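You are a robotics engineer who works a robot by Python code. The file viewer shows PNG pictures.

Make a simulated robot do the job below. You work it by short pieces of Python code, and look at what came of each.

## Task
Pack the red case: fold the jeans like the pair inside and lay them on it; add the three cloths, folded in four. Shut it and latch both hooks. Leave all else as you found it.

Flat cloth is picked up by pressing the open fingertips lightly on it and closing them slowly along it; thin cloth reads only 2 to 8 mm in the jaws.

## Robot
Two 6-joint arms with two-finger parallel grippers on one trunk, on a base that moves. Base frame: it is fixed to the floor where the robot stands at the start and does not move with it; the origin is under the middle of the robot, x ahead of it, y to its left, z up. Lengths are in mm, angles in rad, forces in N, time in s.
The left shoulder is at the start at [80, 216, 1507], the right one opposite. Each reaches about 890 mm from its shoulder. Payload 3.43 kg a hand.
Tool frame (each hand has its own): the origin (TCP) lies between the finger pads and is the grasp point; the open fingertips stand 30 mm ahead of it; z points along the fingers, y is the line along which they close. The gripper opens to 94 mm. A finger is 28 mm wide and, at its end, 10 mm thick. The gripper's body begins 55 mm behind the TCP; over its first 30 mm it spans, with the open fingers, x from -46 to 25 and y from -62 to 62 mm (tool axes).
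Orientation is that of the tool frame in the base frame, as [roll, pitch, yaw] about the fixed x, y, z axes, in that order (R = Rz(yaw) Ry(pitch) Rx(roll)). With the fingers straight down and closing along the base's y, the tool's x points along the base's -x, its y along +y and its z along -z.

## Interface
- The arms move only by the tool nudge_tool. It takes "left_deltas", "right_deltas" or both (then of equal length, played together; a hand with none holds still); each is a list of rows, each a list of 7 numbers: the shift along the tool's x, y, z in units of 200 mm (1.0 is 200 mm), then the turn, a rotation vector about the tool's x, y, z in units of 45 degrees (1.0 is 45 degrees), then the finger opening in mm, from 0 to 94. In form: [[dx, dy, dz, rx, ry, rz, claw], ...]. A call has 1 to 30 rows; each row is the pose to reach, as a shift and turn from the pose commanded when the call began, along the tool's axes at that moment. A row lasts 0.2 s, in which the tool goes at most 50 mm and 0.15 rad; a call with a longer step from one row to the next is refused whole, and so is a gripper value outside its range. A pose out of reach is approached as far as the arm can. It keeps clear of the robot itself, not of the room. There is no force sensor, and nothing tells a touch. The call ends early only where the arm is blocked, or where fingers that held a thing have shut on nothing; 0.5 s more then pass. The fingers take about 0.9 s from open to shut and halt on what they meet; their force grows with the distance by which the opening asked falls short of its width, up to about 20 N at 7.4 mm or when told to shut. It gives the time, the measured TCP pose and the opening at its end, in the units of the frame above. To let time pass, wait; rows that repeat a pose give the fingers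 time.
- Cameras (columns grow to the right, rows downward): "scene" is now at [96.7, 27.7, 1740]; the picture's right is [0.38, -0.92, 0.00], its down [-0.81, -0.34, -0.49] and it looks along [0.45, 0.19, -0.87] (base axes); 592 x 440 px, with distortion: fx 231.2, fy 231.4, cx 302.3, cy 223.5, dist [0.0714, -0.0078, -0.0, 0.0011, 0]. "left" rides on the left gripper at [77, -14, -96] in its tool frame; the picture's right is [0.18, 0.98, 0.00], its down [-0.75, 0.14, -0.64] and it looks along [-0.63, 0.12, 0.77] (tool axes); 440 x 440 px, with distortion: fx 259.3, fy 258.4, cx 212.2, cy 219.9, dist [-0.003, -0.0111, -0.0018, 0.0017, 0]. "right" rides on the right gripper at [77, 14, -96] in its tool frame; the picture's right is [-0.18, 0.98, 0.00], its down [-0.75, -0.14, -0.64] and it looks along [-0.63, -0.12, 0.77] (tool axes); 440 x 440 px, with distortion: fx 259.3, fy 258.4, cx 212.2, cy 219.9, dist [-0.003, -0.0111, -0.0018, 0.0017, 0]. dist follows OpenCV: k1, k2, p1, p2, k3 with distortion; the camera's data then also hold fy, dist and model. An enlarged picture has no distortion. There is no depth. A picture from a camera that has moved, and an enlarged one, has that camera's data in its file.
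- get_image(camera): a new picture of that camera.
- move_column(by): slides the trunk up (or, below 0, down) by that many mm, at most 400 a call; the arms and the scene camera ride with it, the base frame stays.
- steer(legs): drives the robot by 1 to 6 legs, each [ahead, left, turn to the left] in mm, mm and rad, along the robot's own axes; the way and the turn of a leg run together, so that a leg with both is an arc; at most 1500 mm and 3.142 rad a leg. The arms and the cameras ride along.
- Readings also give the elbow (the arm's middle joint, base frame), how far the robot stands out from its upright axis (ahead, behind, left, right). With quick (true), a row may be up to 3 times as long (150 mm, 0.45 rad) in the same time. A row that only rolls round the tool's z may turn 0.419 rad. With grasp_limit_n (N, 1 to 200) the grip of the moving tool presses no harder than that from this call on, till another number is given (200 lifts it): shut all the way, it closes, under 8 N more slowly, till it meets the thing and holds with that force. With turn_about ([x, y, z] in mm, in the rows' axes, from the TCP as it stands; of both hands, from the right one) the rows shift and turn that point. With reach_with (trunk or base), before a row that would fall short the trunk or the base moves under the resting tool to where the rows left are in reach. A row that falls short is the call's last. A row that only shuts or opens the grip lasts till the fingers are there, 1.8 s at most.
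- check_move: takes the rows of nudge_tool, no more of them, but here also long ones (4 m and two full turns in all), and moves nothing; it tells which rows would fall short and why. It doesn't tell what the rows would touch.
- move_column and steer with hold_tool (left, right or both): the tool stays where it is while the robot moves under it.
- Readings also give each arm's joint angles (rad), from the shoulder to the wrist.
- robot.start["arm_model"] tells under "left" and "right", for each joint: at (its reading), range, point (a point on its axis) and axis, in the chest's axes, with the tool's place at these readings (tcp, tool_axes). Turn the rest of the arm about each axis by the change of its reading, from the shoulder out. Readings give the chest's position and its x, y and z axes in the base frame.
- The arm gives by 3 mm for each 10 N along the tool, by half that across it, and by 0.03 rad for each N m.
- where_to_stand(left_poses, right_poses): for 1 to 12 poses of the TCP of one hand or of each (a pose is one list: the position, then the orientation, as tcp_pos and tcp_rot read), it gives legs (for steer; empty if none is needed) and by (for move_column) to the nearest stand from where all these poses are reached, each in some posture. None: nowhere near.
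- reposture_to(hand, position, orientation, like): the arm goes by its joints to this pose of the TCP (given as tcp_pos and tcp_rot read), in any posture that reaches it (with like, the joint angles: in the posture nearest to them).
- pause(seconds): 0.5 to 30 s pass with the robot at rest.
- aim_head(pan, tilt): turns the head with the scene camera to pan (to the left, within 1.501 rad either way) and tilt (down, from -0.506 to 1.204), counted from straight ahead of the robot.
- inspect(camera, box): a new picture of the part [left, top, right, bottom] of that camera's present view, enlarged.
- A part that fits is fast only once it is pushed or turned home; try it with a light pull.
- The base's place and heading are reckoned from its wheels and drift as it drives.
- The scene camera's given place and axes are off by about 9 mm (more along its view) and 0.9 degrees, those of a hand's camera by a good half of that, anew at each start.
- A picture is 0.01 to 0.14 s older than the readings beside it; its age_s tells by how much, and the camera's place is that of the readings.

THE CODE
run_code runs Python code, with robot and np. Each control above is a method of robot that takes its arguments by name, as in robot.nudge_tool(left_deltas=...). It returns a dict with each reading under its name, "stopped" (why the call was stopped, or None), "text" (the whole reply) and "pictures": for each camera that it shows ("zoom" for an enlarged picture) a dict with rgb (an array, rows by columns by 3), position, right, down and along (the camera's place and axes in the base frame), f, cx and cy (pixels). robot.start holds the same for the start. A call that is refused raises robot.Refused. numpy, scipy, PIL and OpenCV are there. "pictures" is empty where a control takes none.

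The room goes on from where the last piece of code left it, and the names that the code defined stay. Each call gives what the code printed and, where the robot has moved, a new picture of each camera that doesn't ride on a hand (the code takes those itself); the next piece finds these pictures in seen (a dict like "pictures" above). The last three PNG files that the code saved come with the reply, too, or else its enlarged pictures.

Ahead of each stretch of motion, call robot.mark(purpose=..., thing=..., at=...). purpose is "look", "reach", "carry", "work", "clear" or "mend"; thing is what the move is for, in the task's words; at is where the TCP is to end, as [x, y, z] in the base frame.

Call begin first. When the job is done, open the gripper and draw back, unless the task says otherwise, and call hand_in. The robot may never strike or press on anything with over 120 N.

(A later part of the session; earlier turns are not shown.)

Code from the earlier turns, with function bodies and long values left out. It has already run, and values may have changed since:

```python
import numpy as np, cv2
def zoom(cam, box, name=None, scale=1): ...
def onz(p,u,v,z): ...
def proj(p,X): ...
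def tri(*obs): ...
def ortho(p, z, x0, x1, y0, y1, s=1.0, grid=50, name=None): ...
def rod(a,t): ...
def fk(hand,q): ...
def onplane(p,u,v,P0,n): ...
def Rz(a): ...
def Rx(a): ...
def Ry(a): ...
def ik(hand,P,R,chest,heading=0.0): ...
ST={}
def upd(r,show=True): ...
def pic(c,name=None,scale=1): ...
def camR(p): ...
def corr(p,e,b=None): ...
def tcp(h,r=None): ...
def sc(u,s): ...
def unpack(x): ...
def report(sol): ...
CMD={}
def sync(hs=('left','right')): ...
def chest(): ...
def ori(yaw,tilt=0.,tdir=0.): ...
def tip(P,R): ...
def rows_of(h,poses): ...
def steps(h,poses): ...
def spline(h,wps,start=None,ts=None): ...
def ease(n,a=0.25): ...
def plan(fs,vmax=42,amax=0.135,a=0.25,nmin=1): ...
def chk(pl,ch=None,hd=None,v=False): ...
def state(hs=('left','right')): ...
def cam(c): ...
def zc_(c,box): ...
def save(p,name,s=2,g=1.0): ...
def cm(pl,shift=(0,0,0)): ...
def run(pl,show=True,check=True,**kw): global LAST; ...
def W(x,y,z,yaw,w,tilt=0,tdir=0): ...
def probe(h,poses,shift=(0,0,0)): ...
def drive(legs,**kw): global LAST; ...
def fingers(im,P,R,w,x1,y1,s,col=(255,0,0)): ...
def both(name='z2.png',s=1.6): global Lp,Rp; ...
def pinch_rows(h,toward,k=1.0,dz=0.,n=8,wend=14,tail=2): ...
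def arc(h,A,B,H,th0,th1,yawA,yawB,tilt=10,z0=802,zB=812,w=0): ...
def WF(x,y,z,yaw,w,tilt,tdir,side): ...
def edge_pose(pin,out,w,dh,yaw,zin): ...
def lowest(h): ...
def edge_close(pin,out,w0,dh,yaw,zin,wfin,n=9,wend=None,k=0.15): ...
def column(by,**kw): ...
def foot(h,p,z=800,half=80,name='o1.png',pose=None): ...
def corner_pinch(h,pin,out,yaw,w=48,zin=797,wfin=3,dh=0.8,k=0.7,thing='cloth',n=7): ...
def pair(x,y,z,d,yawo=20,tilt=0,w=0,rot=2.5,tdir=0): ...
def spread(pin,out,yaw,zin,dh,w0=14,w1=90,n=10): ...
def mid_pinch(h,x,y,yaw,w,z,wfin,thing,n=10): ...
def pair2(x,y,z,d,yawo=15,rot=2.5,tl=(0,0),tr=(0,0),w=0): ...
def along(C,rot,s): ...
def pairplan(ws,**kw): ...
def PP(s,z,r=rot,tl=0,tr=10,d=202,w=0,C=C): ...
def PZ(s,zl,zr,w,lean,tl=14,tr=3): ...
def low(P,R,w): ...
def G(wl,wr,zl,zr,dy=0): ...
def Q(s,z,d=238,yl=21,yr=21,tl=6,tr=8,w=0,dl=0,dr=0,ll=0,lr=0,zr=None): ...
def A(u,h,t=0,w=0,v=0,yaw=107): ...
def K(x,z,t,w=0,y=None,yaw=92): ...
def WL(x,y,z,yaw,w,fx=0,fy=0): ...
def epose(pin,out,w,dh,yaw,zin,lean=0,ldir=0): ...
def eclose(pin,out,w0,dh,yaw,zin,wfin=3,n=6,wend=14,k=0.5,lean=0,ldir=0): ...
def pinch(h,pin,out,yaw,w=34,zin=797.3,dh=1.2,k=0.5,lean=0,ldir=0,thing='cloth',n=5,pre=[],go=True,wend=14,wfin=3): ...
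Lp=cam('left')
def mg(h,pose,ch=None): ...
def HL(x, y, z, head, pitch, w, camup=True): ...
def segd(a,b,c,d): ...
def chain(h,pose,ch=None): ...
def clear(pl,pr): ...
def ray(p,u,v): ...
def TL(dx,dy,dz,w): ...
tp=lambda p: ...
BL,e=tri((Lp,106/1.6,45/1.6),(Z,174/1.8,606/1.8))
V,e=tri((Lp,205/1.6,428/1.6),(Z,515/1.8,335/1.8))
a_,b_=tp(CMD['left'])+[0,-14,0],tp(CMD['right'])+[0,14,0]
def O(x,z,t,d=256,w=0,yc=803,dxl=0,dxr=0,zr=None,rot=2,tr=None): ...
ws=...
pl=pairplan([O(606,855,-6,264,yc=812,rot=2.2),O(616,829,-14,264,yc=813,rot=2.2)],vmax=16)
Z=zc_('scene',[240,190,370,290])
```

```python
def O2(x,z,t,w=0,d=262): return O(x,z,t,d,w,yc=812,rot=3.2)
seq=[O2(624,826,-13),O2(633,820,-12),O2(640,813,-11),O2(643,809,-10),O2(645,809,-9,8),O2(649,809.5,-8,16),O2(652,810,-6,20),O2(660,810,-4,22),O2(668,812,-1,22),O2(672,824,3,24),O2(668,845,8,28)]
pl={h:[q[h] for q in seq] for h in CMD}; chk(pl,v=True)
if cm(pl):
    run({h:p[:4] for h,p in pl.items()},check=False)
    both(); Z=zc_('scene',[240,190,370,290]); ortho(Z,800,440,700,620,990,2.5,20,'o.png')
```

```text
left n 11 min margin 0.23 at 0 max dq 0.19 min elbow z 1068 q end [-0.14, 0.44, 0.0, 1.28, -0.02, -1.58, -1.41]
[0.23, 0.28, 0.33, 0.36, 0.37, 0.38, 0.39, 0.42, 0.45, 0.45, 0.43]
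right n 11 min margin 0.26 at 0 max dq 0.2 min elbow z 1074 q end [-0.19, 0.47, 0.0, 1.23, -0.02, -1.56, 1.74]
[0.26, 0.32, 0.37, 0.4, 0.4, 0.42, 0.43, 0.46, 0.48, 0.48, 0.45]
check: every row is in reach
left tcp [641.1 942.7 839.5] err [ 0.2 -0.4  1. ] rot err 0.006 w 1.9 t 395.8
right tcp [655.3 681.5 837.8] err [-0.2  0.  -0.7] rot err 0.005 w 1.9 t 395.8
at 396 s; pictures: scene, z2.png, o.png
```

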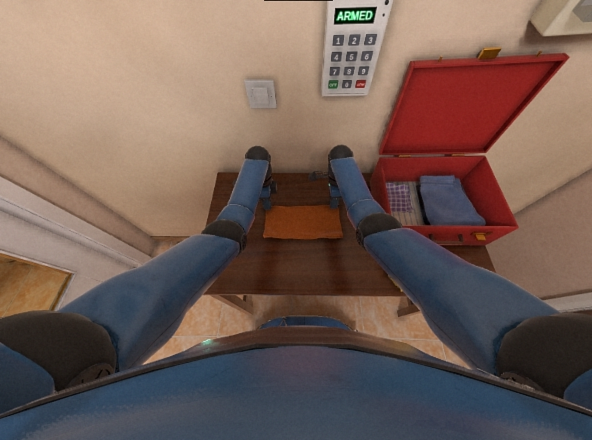

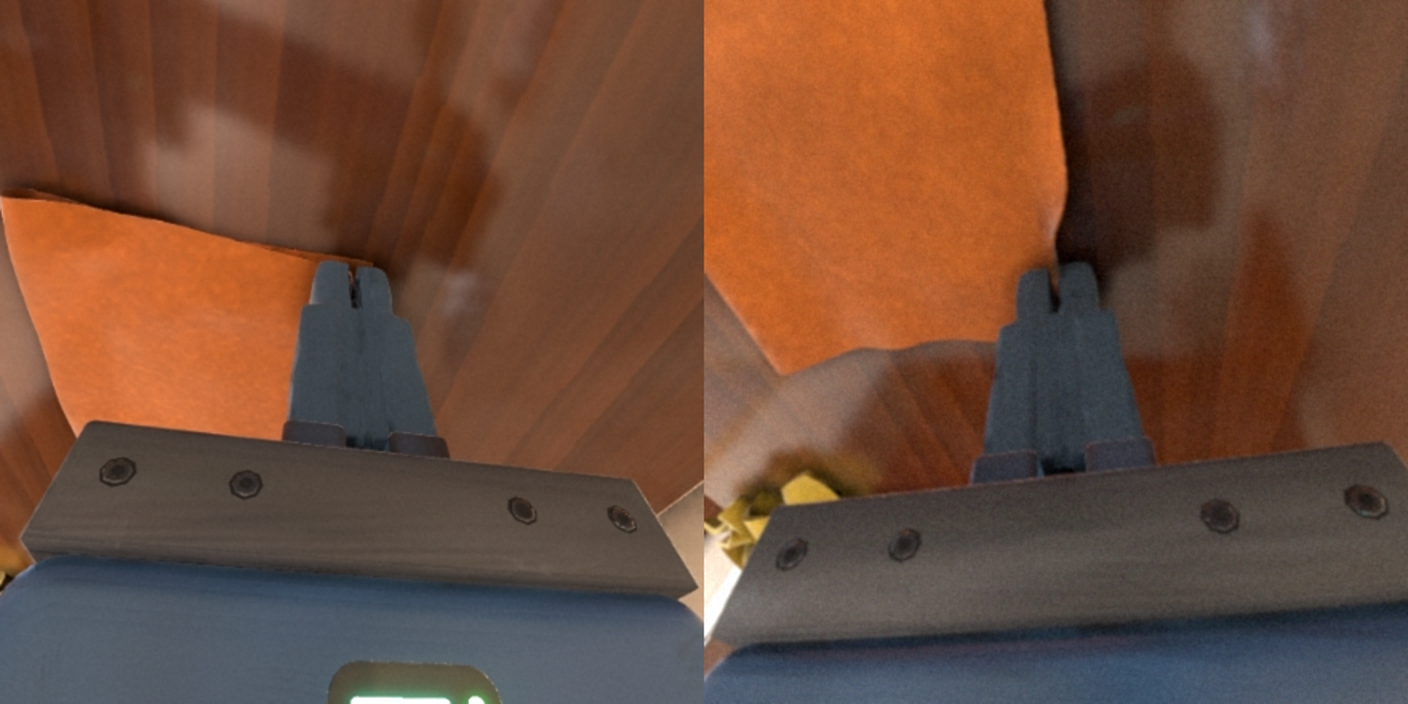

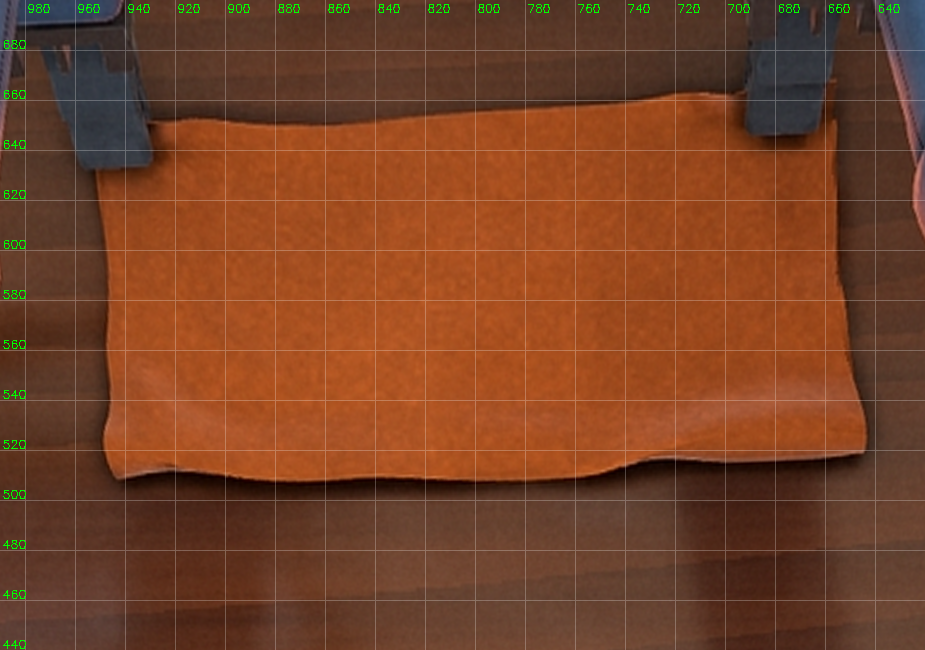

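```python
pl={h:p[4:] for h,p in pl.items()}
endR=epose((600,678),272,36,4,2,838); endL=W(500,1060,900,-88,36,18,0)
fR=spline('right',[W(640,672,862,-50,32,8,0),endR],start=pl['right'][-1]); fL=spline('left',[W(610,985,885,-88,32,12,0),endL],start=pl['left'][-1])
n=12
for h,f in (('left',fL),('right',fR)): pl[h]=pl[h]+[f(s) for s in np.interp(np.arange(1,n+1),[0,n-2,n-1,n],[0,0.9,0.97,1])]
for h in pl: print(steps(h,pl[h]))
chk(pl)
robot.mark(purpose='clear',thing='orange cloth',at=list(pl['right'][6][0]))
if cm(pl):
    run({h:p[:7] for h,p in pl.items()},check=False,show=False)
    robot.mark(purpose='reach',thing='orange cloth',at=list(endR[0]))
    run({h:p[7:] for h,p in pl.items()},check=False)
    both(); Z=zc_('scene',[240,190,370,290]); ortho(Z,802,440,700,620,990,2.5,20,'o.png')
    foot('right',zc_('right',[90,40,330,280]),802,90,'o1.png',pose=epose((600,678),272,36,4,2,800)[:2])
```

```text
(np.float64(21.77435452751364), 0.08726646259971647)
(np.float64(21.77435452751364), 0.14027738365301942)
left n 19 min margin 0.27 at 12 max dq 0.19 min elbow z 1017 q end [0.18, -0.08, 0.0, 2.11, 0.07, -1.72, -1.73]
right n 19 min margin 0.26 at 16 max dq 0.2 min elbow z 1048 q end [-0.13, 0.32, 0.0, 1.44, 0.09, -1.74, 0.15]
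check: every row is in reach
left tcp [ 490.4 1060.4  927.6] err [-0.3  0.4 -0.9] rot err 0.004 w 34.6 t 400.8
right tcp [600.8 657.9 866.1] err [ 0.1  0.4 -0.2] rot err 0.004 w 34.2 t 400.8
at 401 s; pictures: scene, z2.png, o.png, o1.png
```

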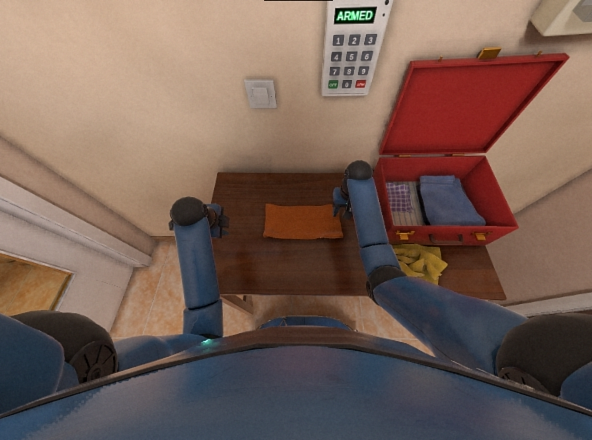

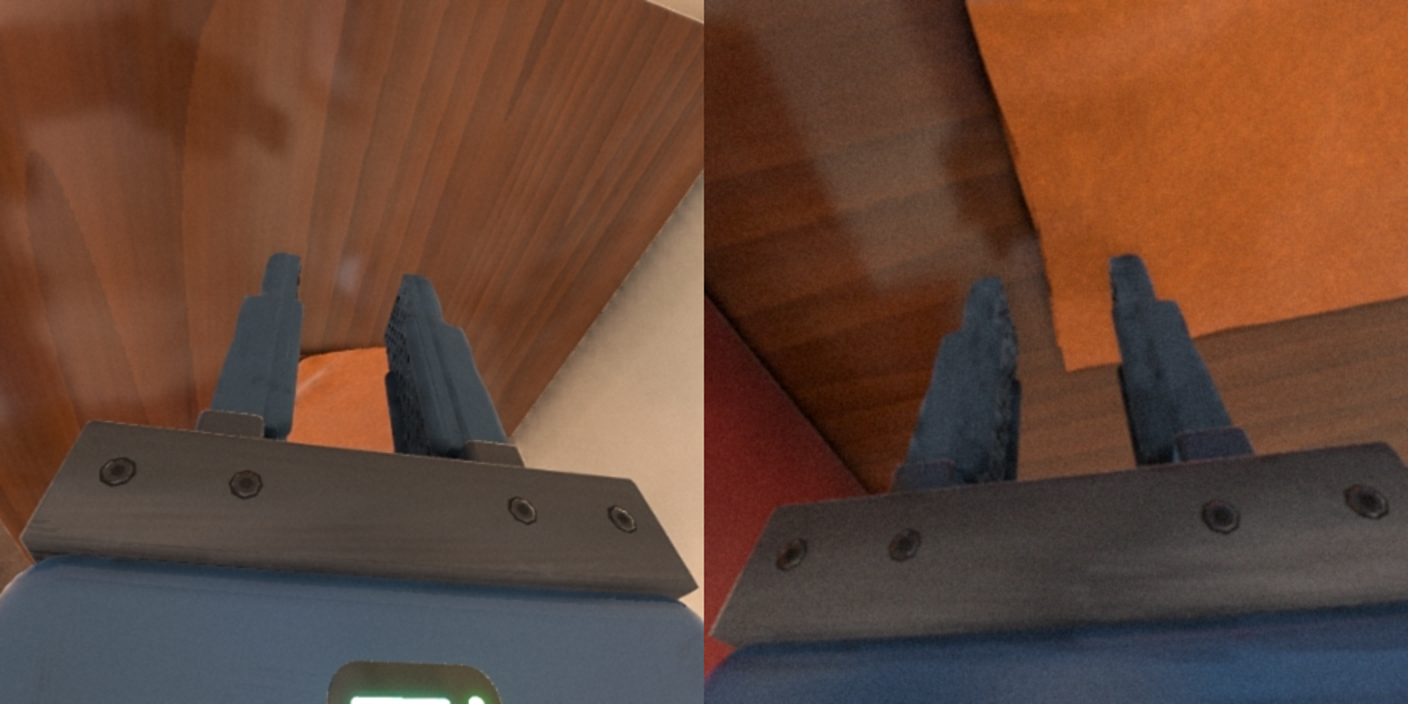

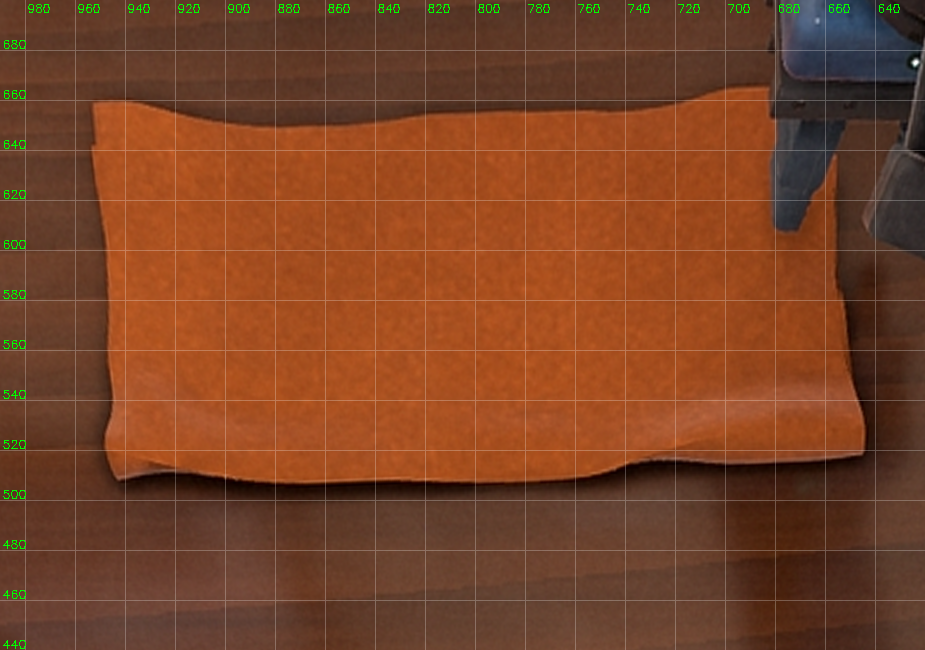

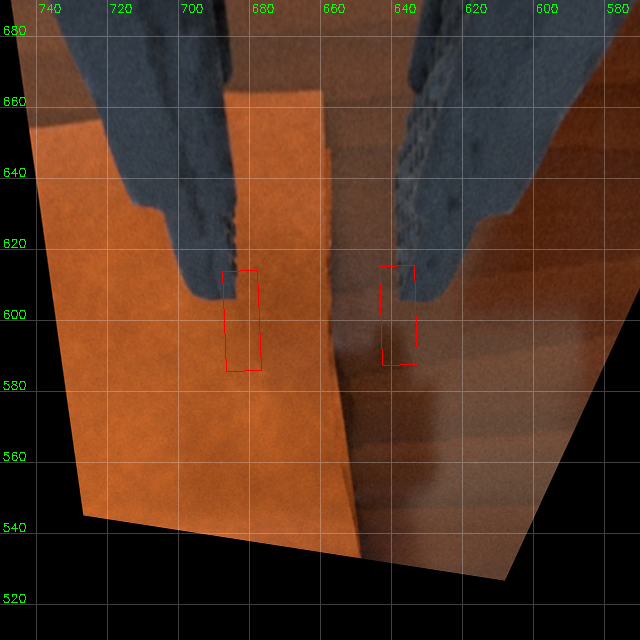

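```python
pin=np.array([598,683.])
pl=plan({'right':spline('right',[epose(pin,272,33,4,2,815),epose(pin,272,33,4,2,799.3)])},vmax=14); run(pl); print(lowest('right'))
save(zc_('right',[140,100,300,260]),'z3.png',1.4)
```

```text
right tcp [598.3 664.5 832.1] err [-0.4  0.7  4.5] rot err 0.01 w 34.2 t 402.0
[803.6, 799.9]
at 402 s; pictures: scene, z3.png
```

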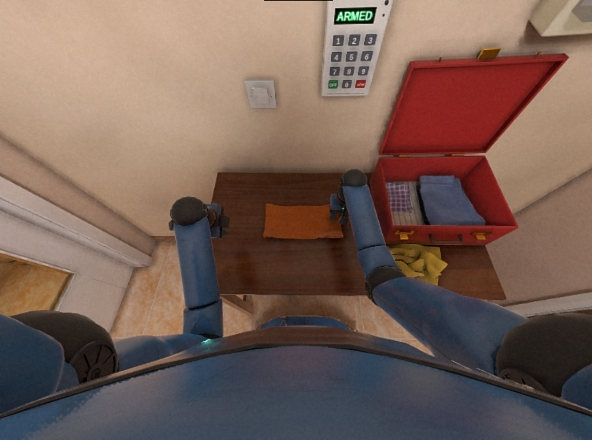

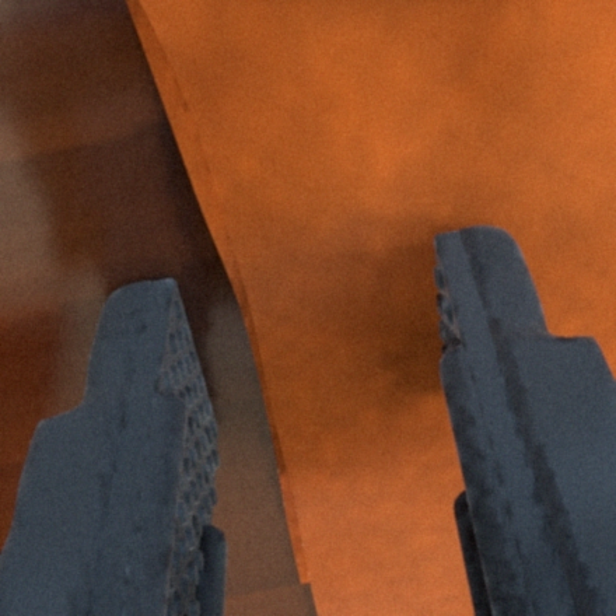

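```python
rows=eclose(pin,272,33,4,2,799.5,4,6,14,0.2)
run({'right':rows}); print(lowest('right'))
a=zc_('right',[140,100,300,260])
p=tp(CMD['right']); print(p)
def B(y,h,t,w=0,x=None): return W(598-(y-670)*0.035 if x is None else x,y,802+h,2,w,abs(t),92 if t>=0 else -88)
robot.mark(purpose='work',thing='orange cloth',at=list(B(925,12,-10)[0]))
pl=plan({'right':spline('right',[B(p[1]+1,14,8),B(p[1]+14,50,12)])},vmax=16); run(pl)
b=zc_('right',[100,20,340,260]); save(np.hstack([a['rgb'],b['rgb']]),'z3.png',1.5)
save(zc_('scene',[300,180,370,250]),'z.png',1.5)
```

```text
right tcp [598.6 671.5 831.9] err [ 0.3 -1.7  4. ] rot err 0.011 w 8.7 t 403.8
[803.0, 800.0]
[598.2 678.2 798.3]
right tcp [596.9 686.4 881.4] err [-0.5  0.4  0.1] rot err 0.005 w 1.9 t 405.2
at 405 s; pictures: scene, z3.png, z.png
```

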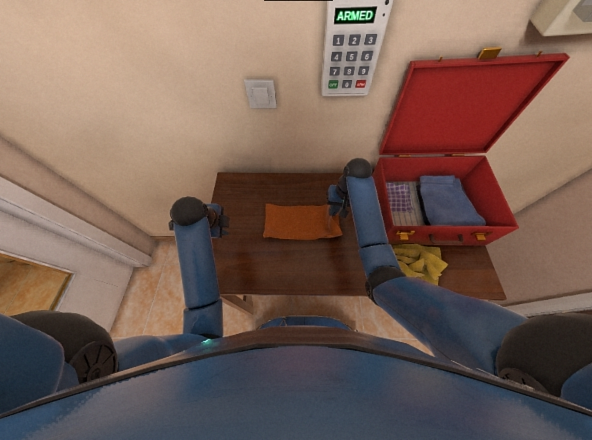

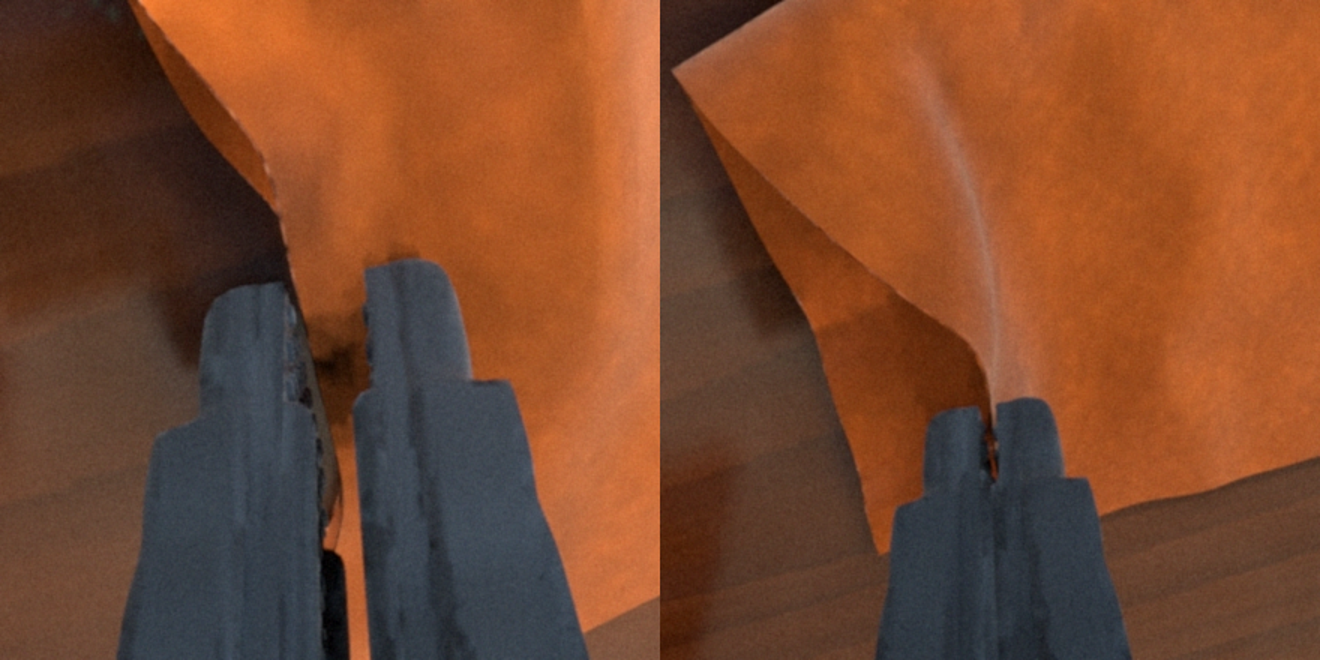

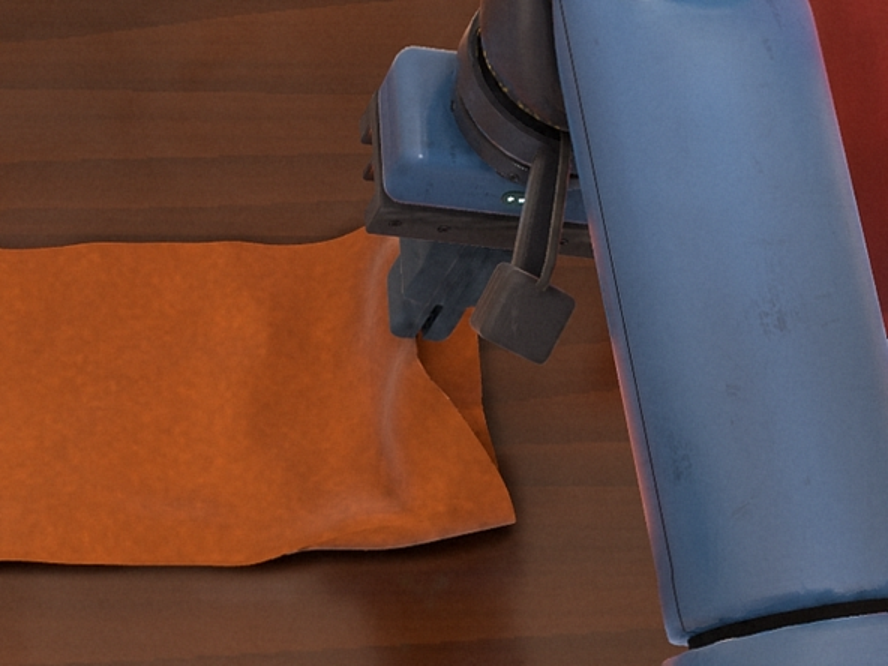

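```python
robot.mark(purpose='mend',thing='orange cloth',at=list(epose(pin,272,33,4,2,802)[0]))
rows=[B(688,36,12),B(681,20,10),B(678,11,8),B(675,11,7,12),B(671,12,6,26),epose((598,685),272,36,4,2,814),epose((598,685),272,36,4,2,812)]
run({'right':rows})
Ra=zc_('right',[90,40,330,280]); foot('right',Ra,802,80,'o1.png',pose=epose((598,685),272,36,4,2,802)[:2]); save(zc_('right',[140,100,300,260]),'z3.png',1.4)
```

```text
right tcp [598.4 664.7 840.1] err [-0.3  0.2 -0.2] rot err 0.005 w 35.7 t 407.0
at 407 s; pictures: scene, o1.png, z3.png
```

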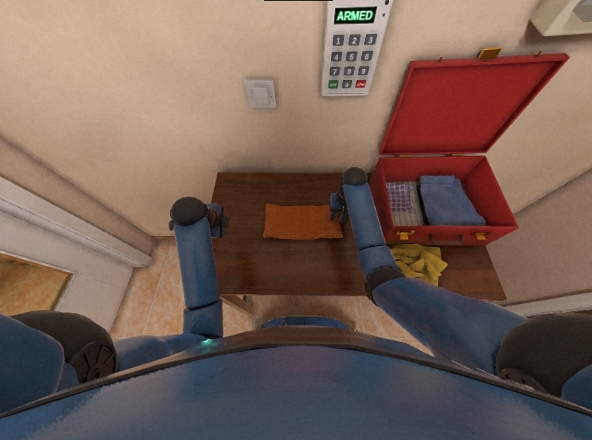

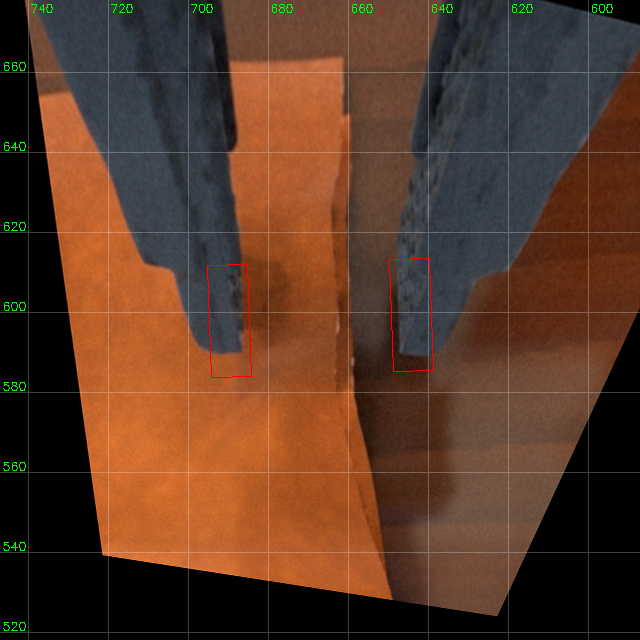

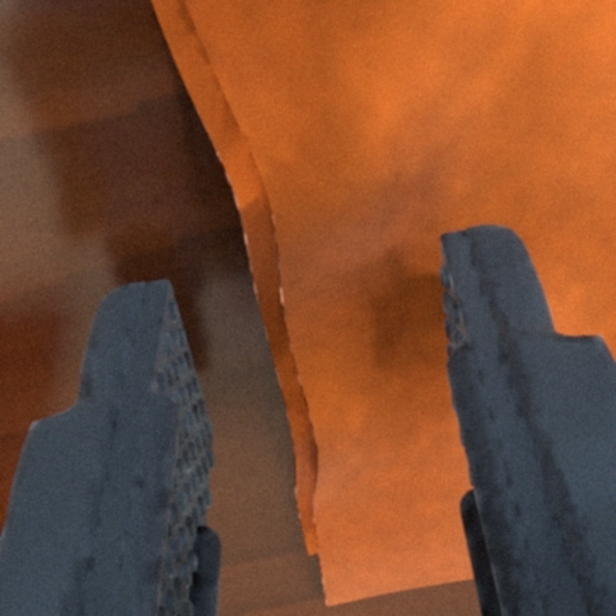

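```python
pin=np.array([598,689.])
rows=[epose(pin,272,36,3.6,2,806),epose(pin,272,36,3.6,2,801.8)]+eclose(pin,272,36,3.6,2,802,4,6,14,0.2)
for i in (-2,-1): rows[i]=(rows[i][0]+[0,0,0.9],rows[i][1],0.)
rows.append(rows[-1])
run({'right':rows}); print(lowest('right'))
a=zc_('right',[140,100,300,260])
p=tp(CMD['right']); print(p)
if ST['right_width']<5:
    robot.mark(purpose='work',thing='orange cloth',at=list(B(925,12,-10)[0]))
    pl=plan({'right':spline('right',[B(p[1]+1,14,8),B(p[1]+14,50,12)])},vmax=16); run(pl)
b=zc_('right',[100,20,340,260]); save(np.hstack([a['rgb'],b['rgb']]),'z3.png',1.5)
save(zc_('scene',[300,180,370,250]),'z.png',1.5)
```

```text
right tcp [598.7 680.2 833.4] err [0.4 0.8 1.9] rot err 0.007 w 2.3 t 409.8
[803.9, 802.0]
[598.2 683.9 801.9]
right tcp [596.5 691.8 880.8] err [-0.7  0.2 -0.5] rot err 0.007 w 2.3 t 411.0
at 411 s; pictures: scene, z3.png, z.png
```

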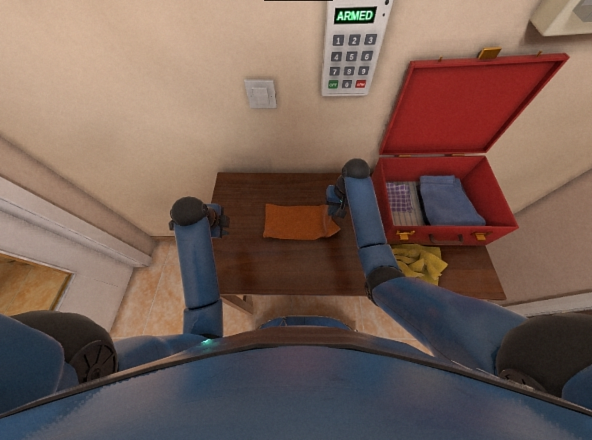

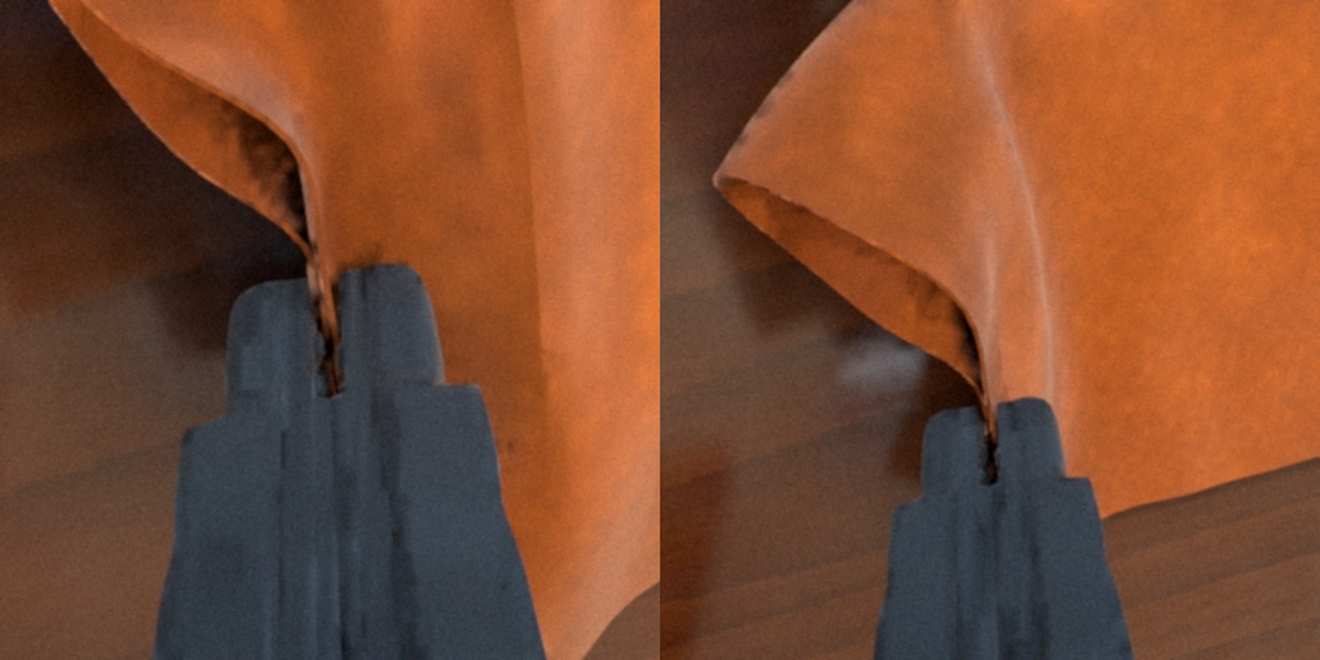

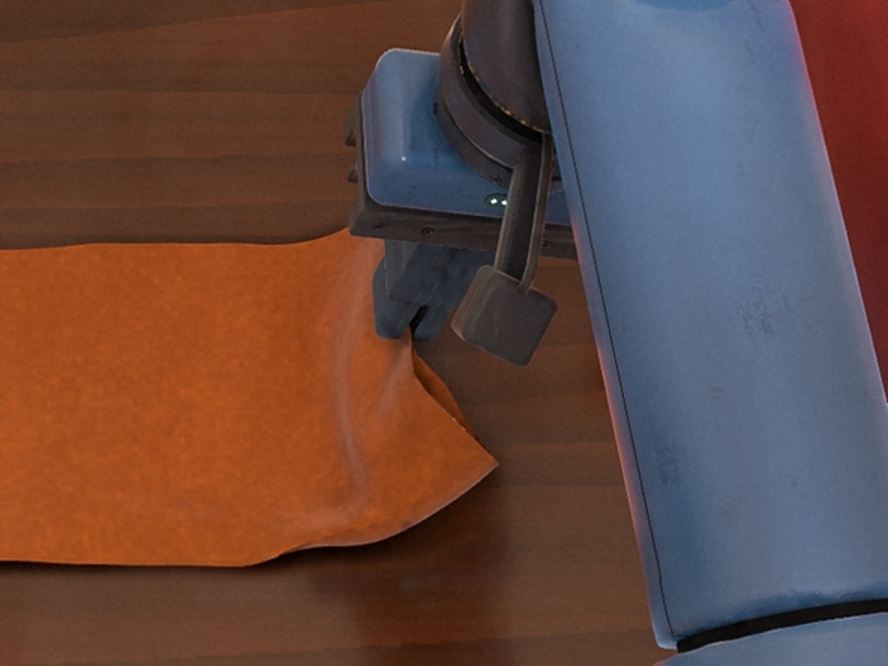

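```python
ws=[B(738,86,14),B(798,102,10),B(850,94,6),B(888,64,3),B(904,36,2)]
pl=plan({'right':spline('right',ws)},vmax=22); chk(pl,v=True)
if cm(pl):
    run(pl)
    both(); Z=zc_('scene',[240,180,340,260]); ortho(Z,804,470,700,760,990,3.5,20,'o.png')
```

```text
right n 15 min margin 0.16 at 5 max dq 0.1 min elbow z 1048 q end [-0.6, 0.62, 0.0, 0.95, 0.03, -1.56, 0.6]
[0.24, 0.22, 0.2, 0.18, 0.17, 0.16, 0.17, 0.18, 0.2, 0.23, 0.27, 0.33, 0.39, 0.43, 0.45]
check: every row is in reach
right tcp [589.3 902.7 867.5] err [-0.5 -0.3 -0.5] rot err 0.007 w 2.3 t 414.5
at 415 s; pictures: scene, z2.png, o.png
```

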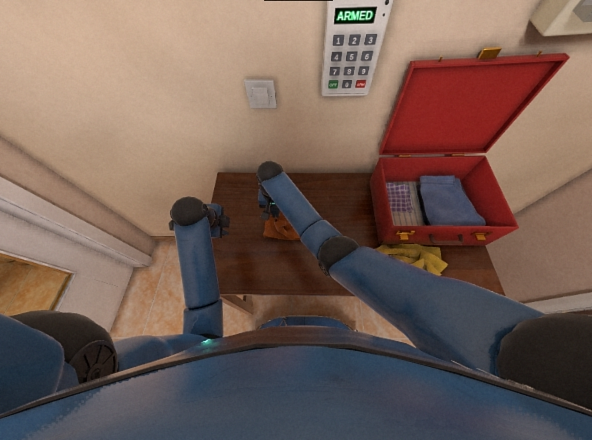

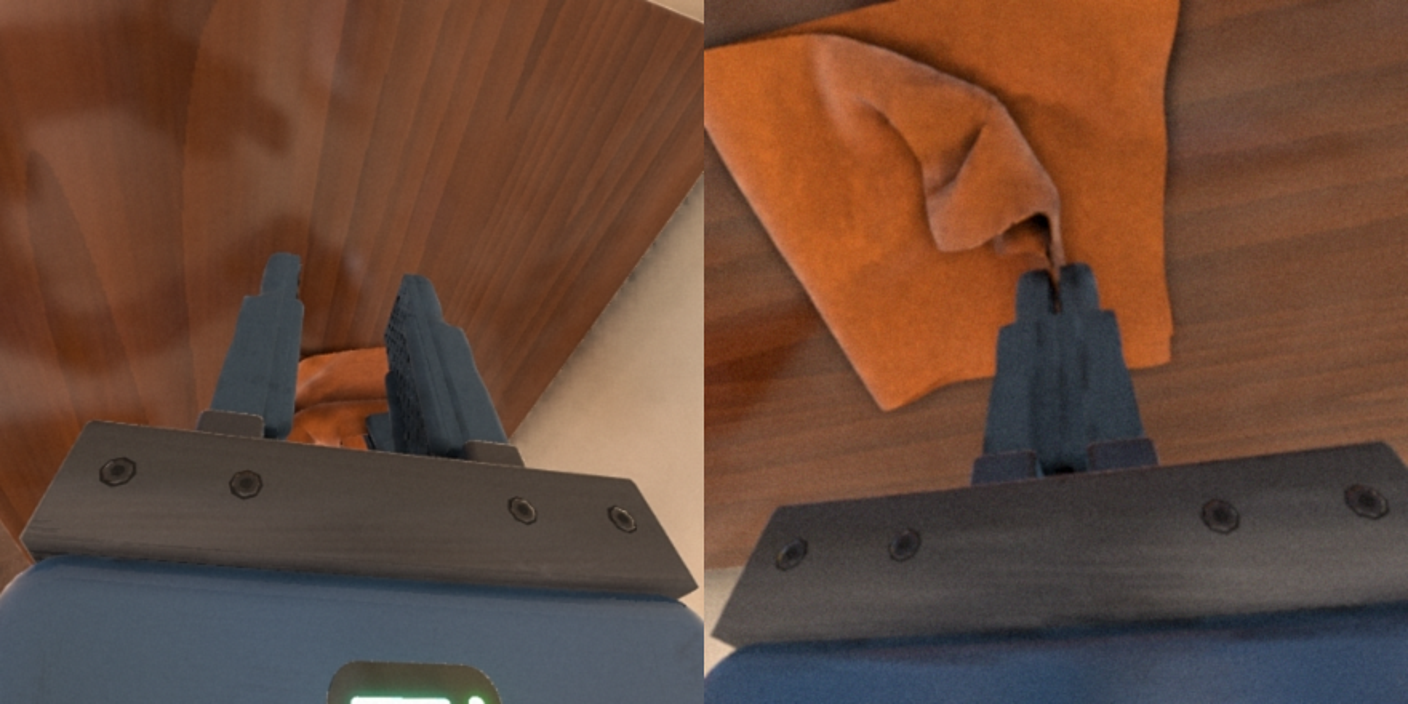

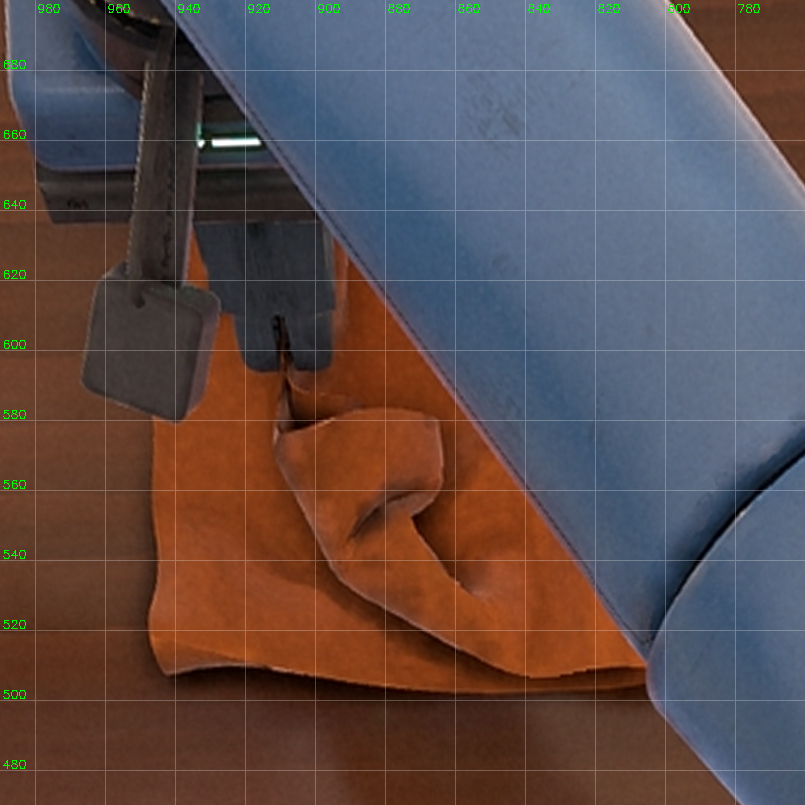

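```python
Ra=zc_('right',[50,0,260,210]); save(Ra,'z3.png',2); Z=zc_('scene',[262,212,302,244]); save(Z,'z.png',1.8)
```

```text
at 415 s; pictures: z3.png, z.png
```

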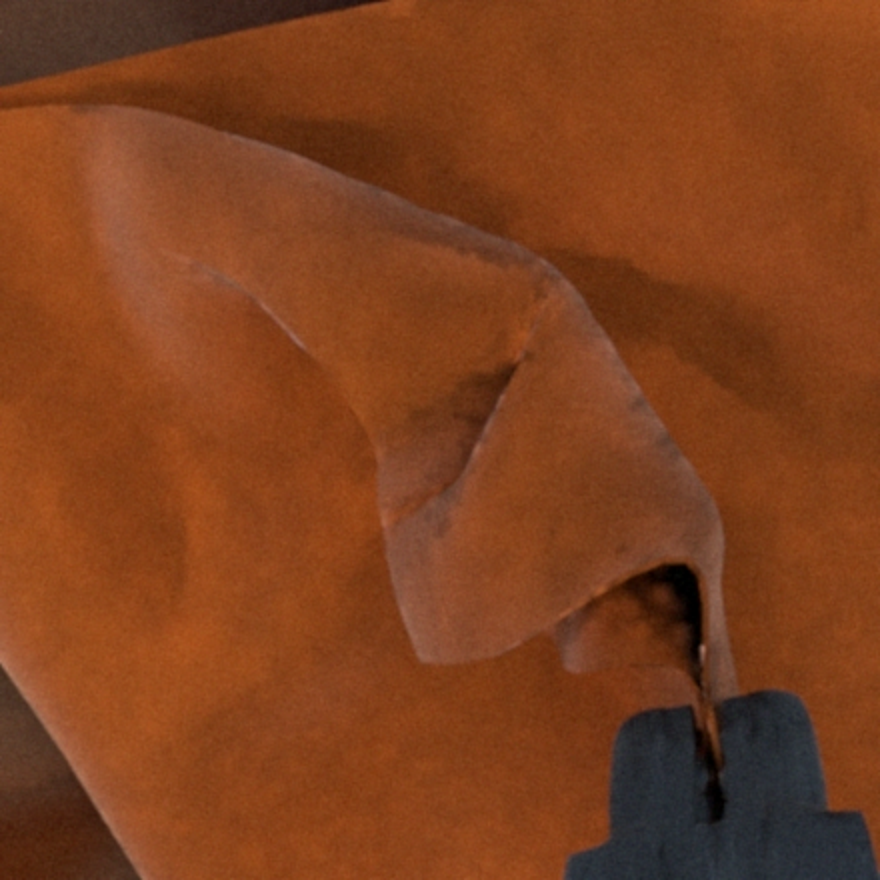

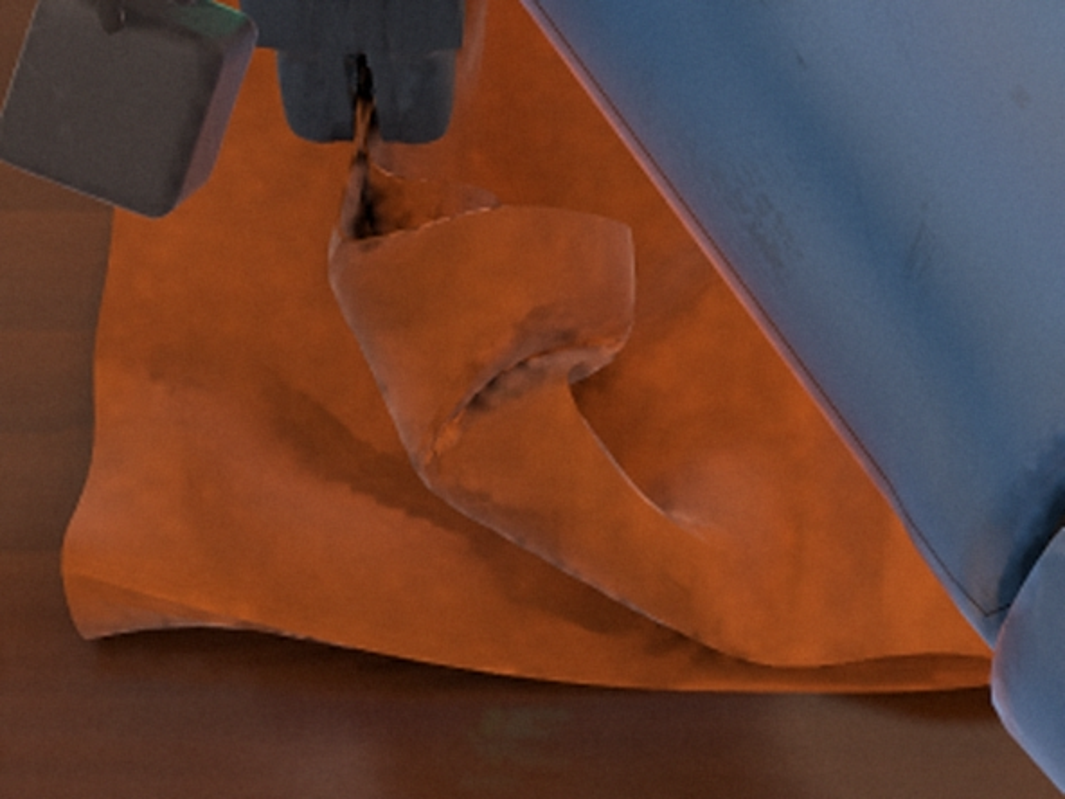

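```python
rows=[B(911,25,2),B(917,15,2),B(920,11,3),B(923,11,4,10),B(928,11.5,6,20),B(936,12,9,24),B(944,13,12,26),B(948,24,13,28),B(940,45,12,32),B(915,62,9,36,x=584),B(890,66,6,38,x=578),B(880,66,5,38,x=575)]
pl={'right':rows}; chk(pl,v=True); print(steps('right',rows))
if cm(pl):
    run(pl)
    Ra=zc_('right',[40,20,380,300]); save(Ra,'z3.png',2); Z=zc_('scene',[255,195,315,245]); save(Z,'z.png',1.8); both()
```

```text
right n 12 min margin 0.3 at 11 max dq 0.14 min elbow z 1081 q end [-0.56, 0.5, 0.0, 1.25, 0.07, -1.7, 0.58]
[0.5, 0.56, 0.58, 0.59, 0.6, 0.63, 0.65, 0.62, 0.53, 0.4, 0.33, 0.3]
(np.float64(29.49953463578199), 0.052359877559829904)
check: every row is in reach
right tcp [574.6 877.4 898. ] err [-0.5  0.   0.1] rot err 0.004 w 39.1 t 418.1
at 418 s; pictures: scene, z3.png, z.png, z2.png
```

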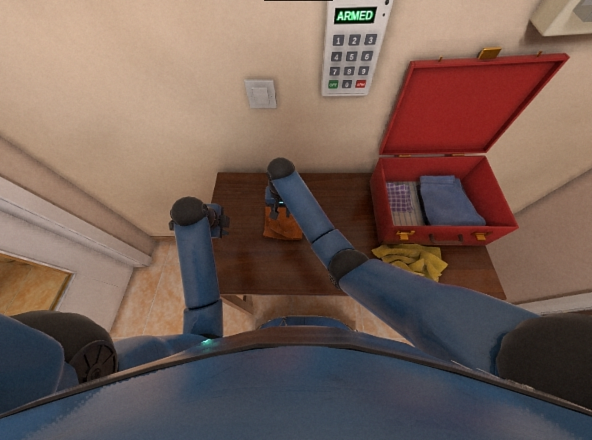

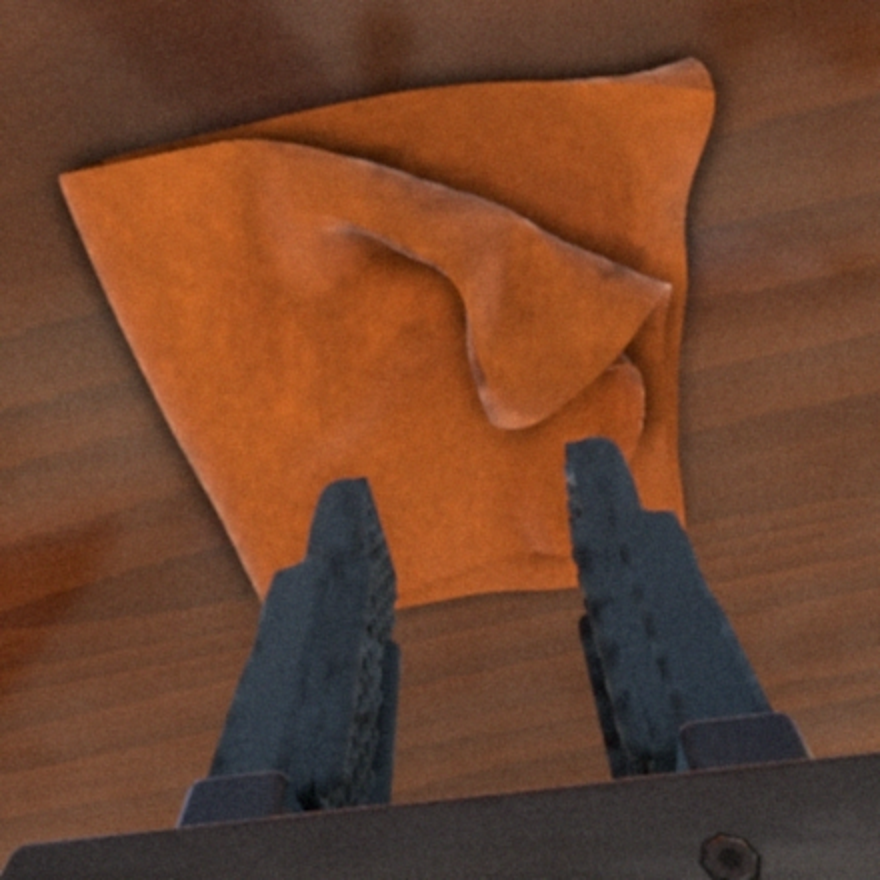

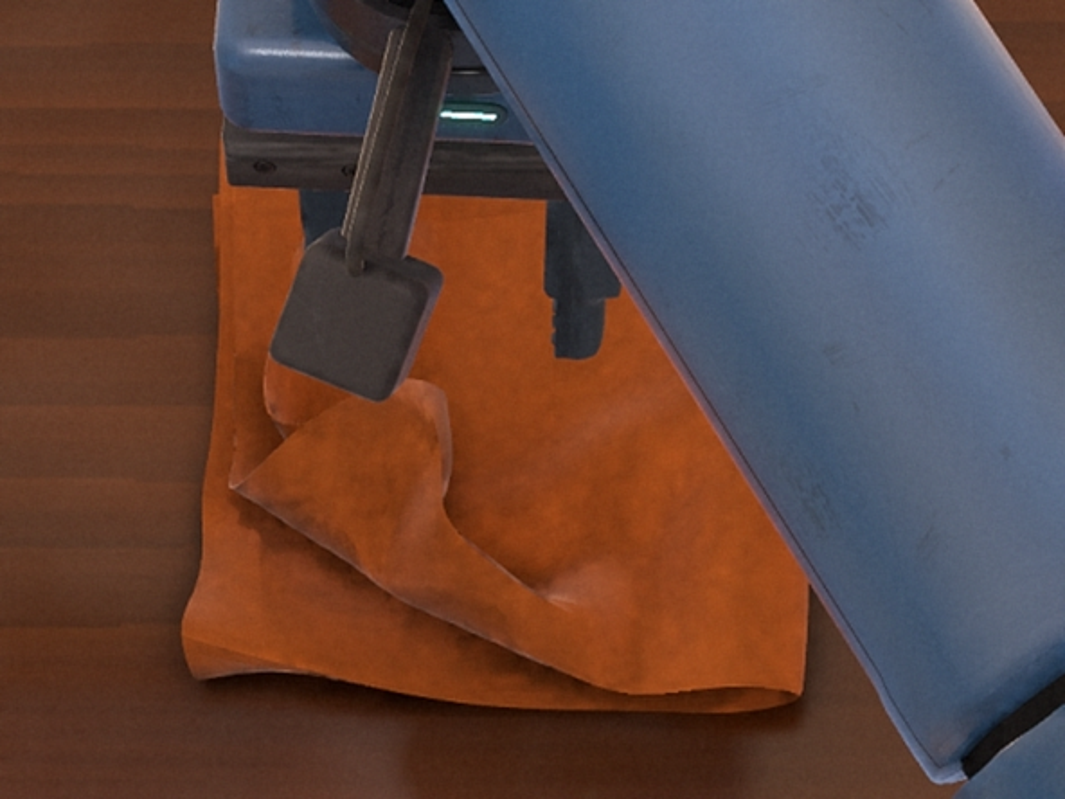

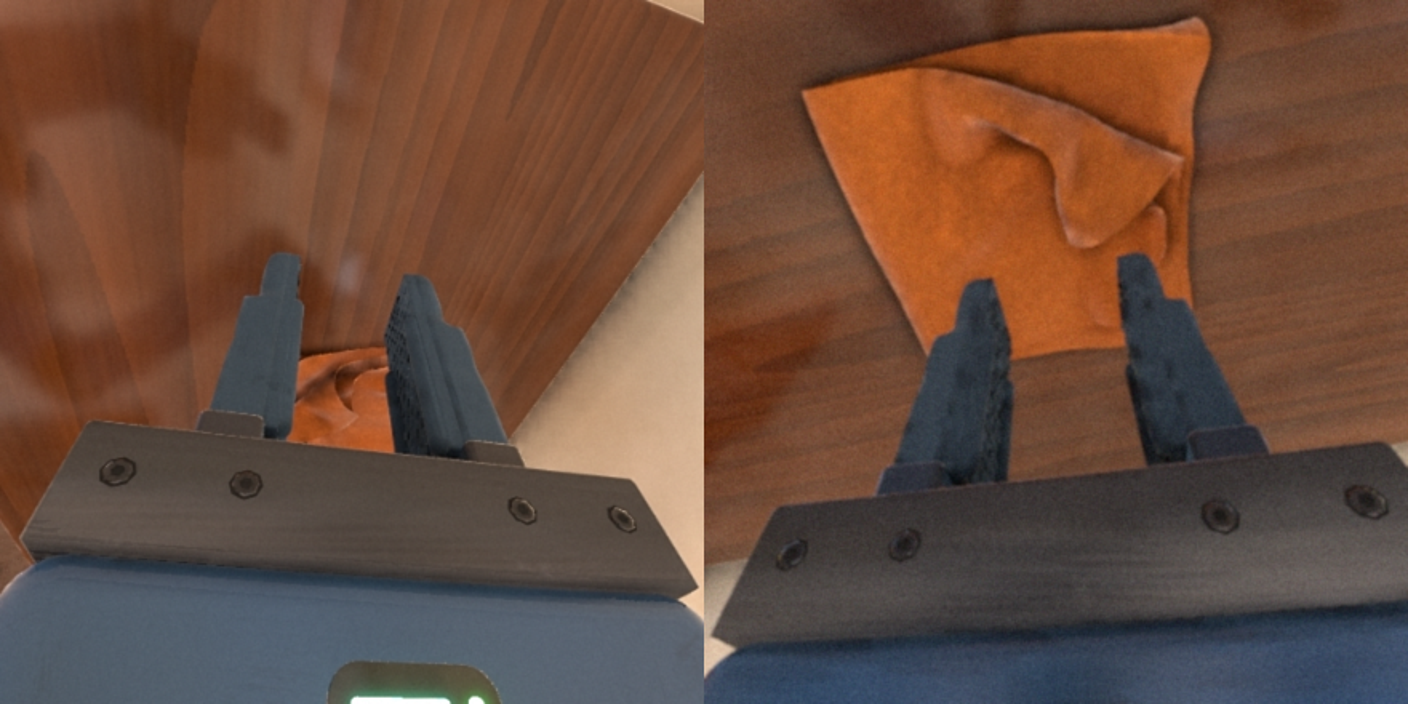

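```python
La=zc_('left',[175,205,255,285]); save(La,'z3.png',2)
for nm,a,b in (('tip',(505,427),(440,385)),('kink',(465,285),(443,510)),('point',(670,287),(232,487)),('fold corner',(60,175),(803,695)),('low corner',(695,58),(195,678))):
    P,e=tri((Ra,a[0]/2,a[1]/2),(Z,b[0]/1.8,b[1]/1.8)); print(nm,P.round(),e,(proj(La,P)[0]*2).round())
ortho(Ra,812,480,680,780,980,4,20,'o.png');
```

```text
tip [596. 896. 786.] [1.5, 1.5] [556. 368.]
kink [537. 885. 837.] [1.1, 1.1] [202. 797.]
point [550. 937. 821.] [0.2, 0.2] [363. 353.]
fold corner [507. 800. 807.] [0.6, 0.6] [-186. 1031.]
low corner [507. 943. 807.] [1.0, 1.0] [-63. 242.]
at 418 s; pictures: z3.png, o.png
```

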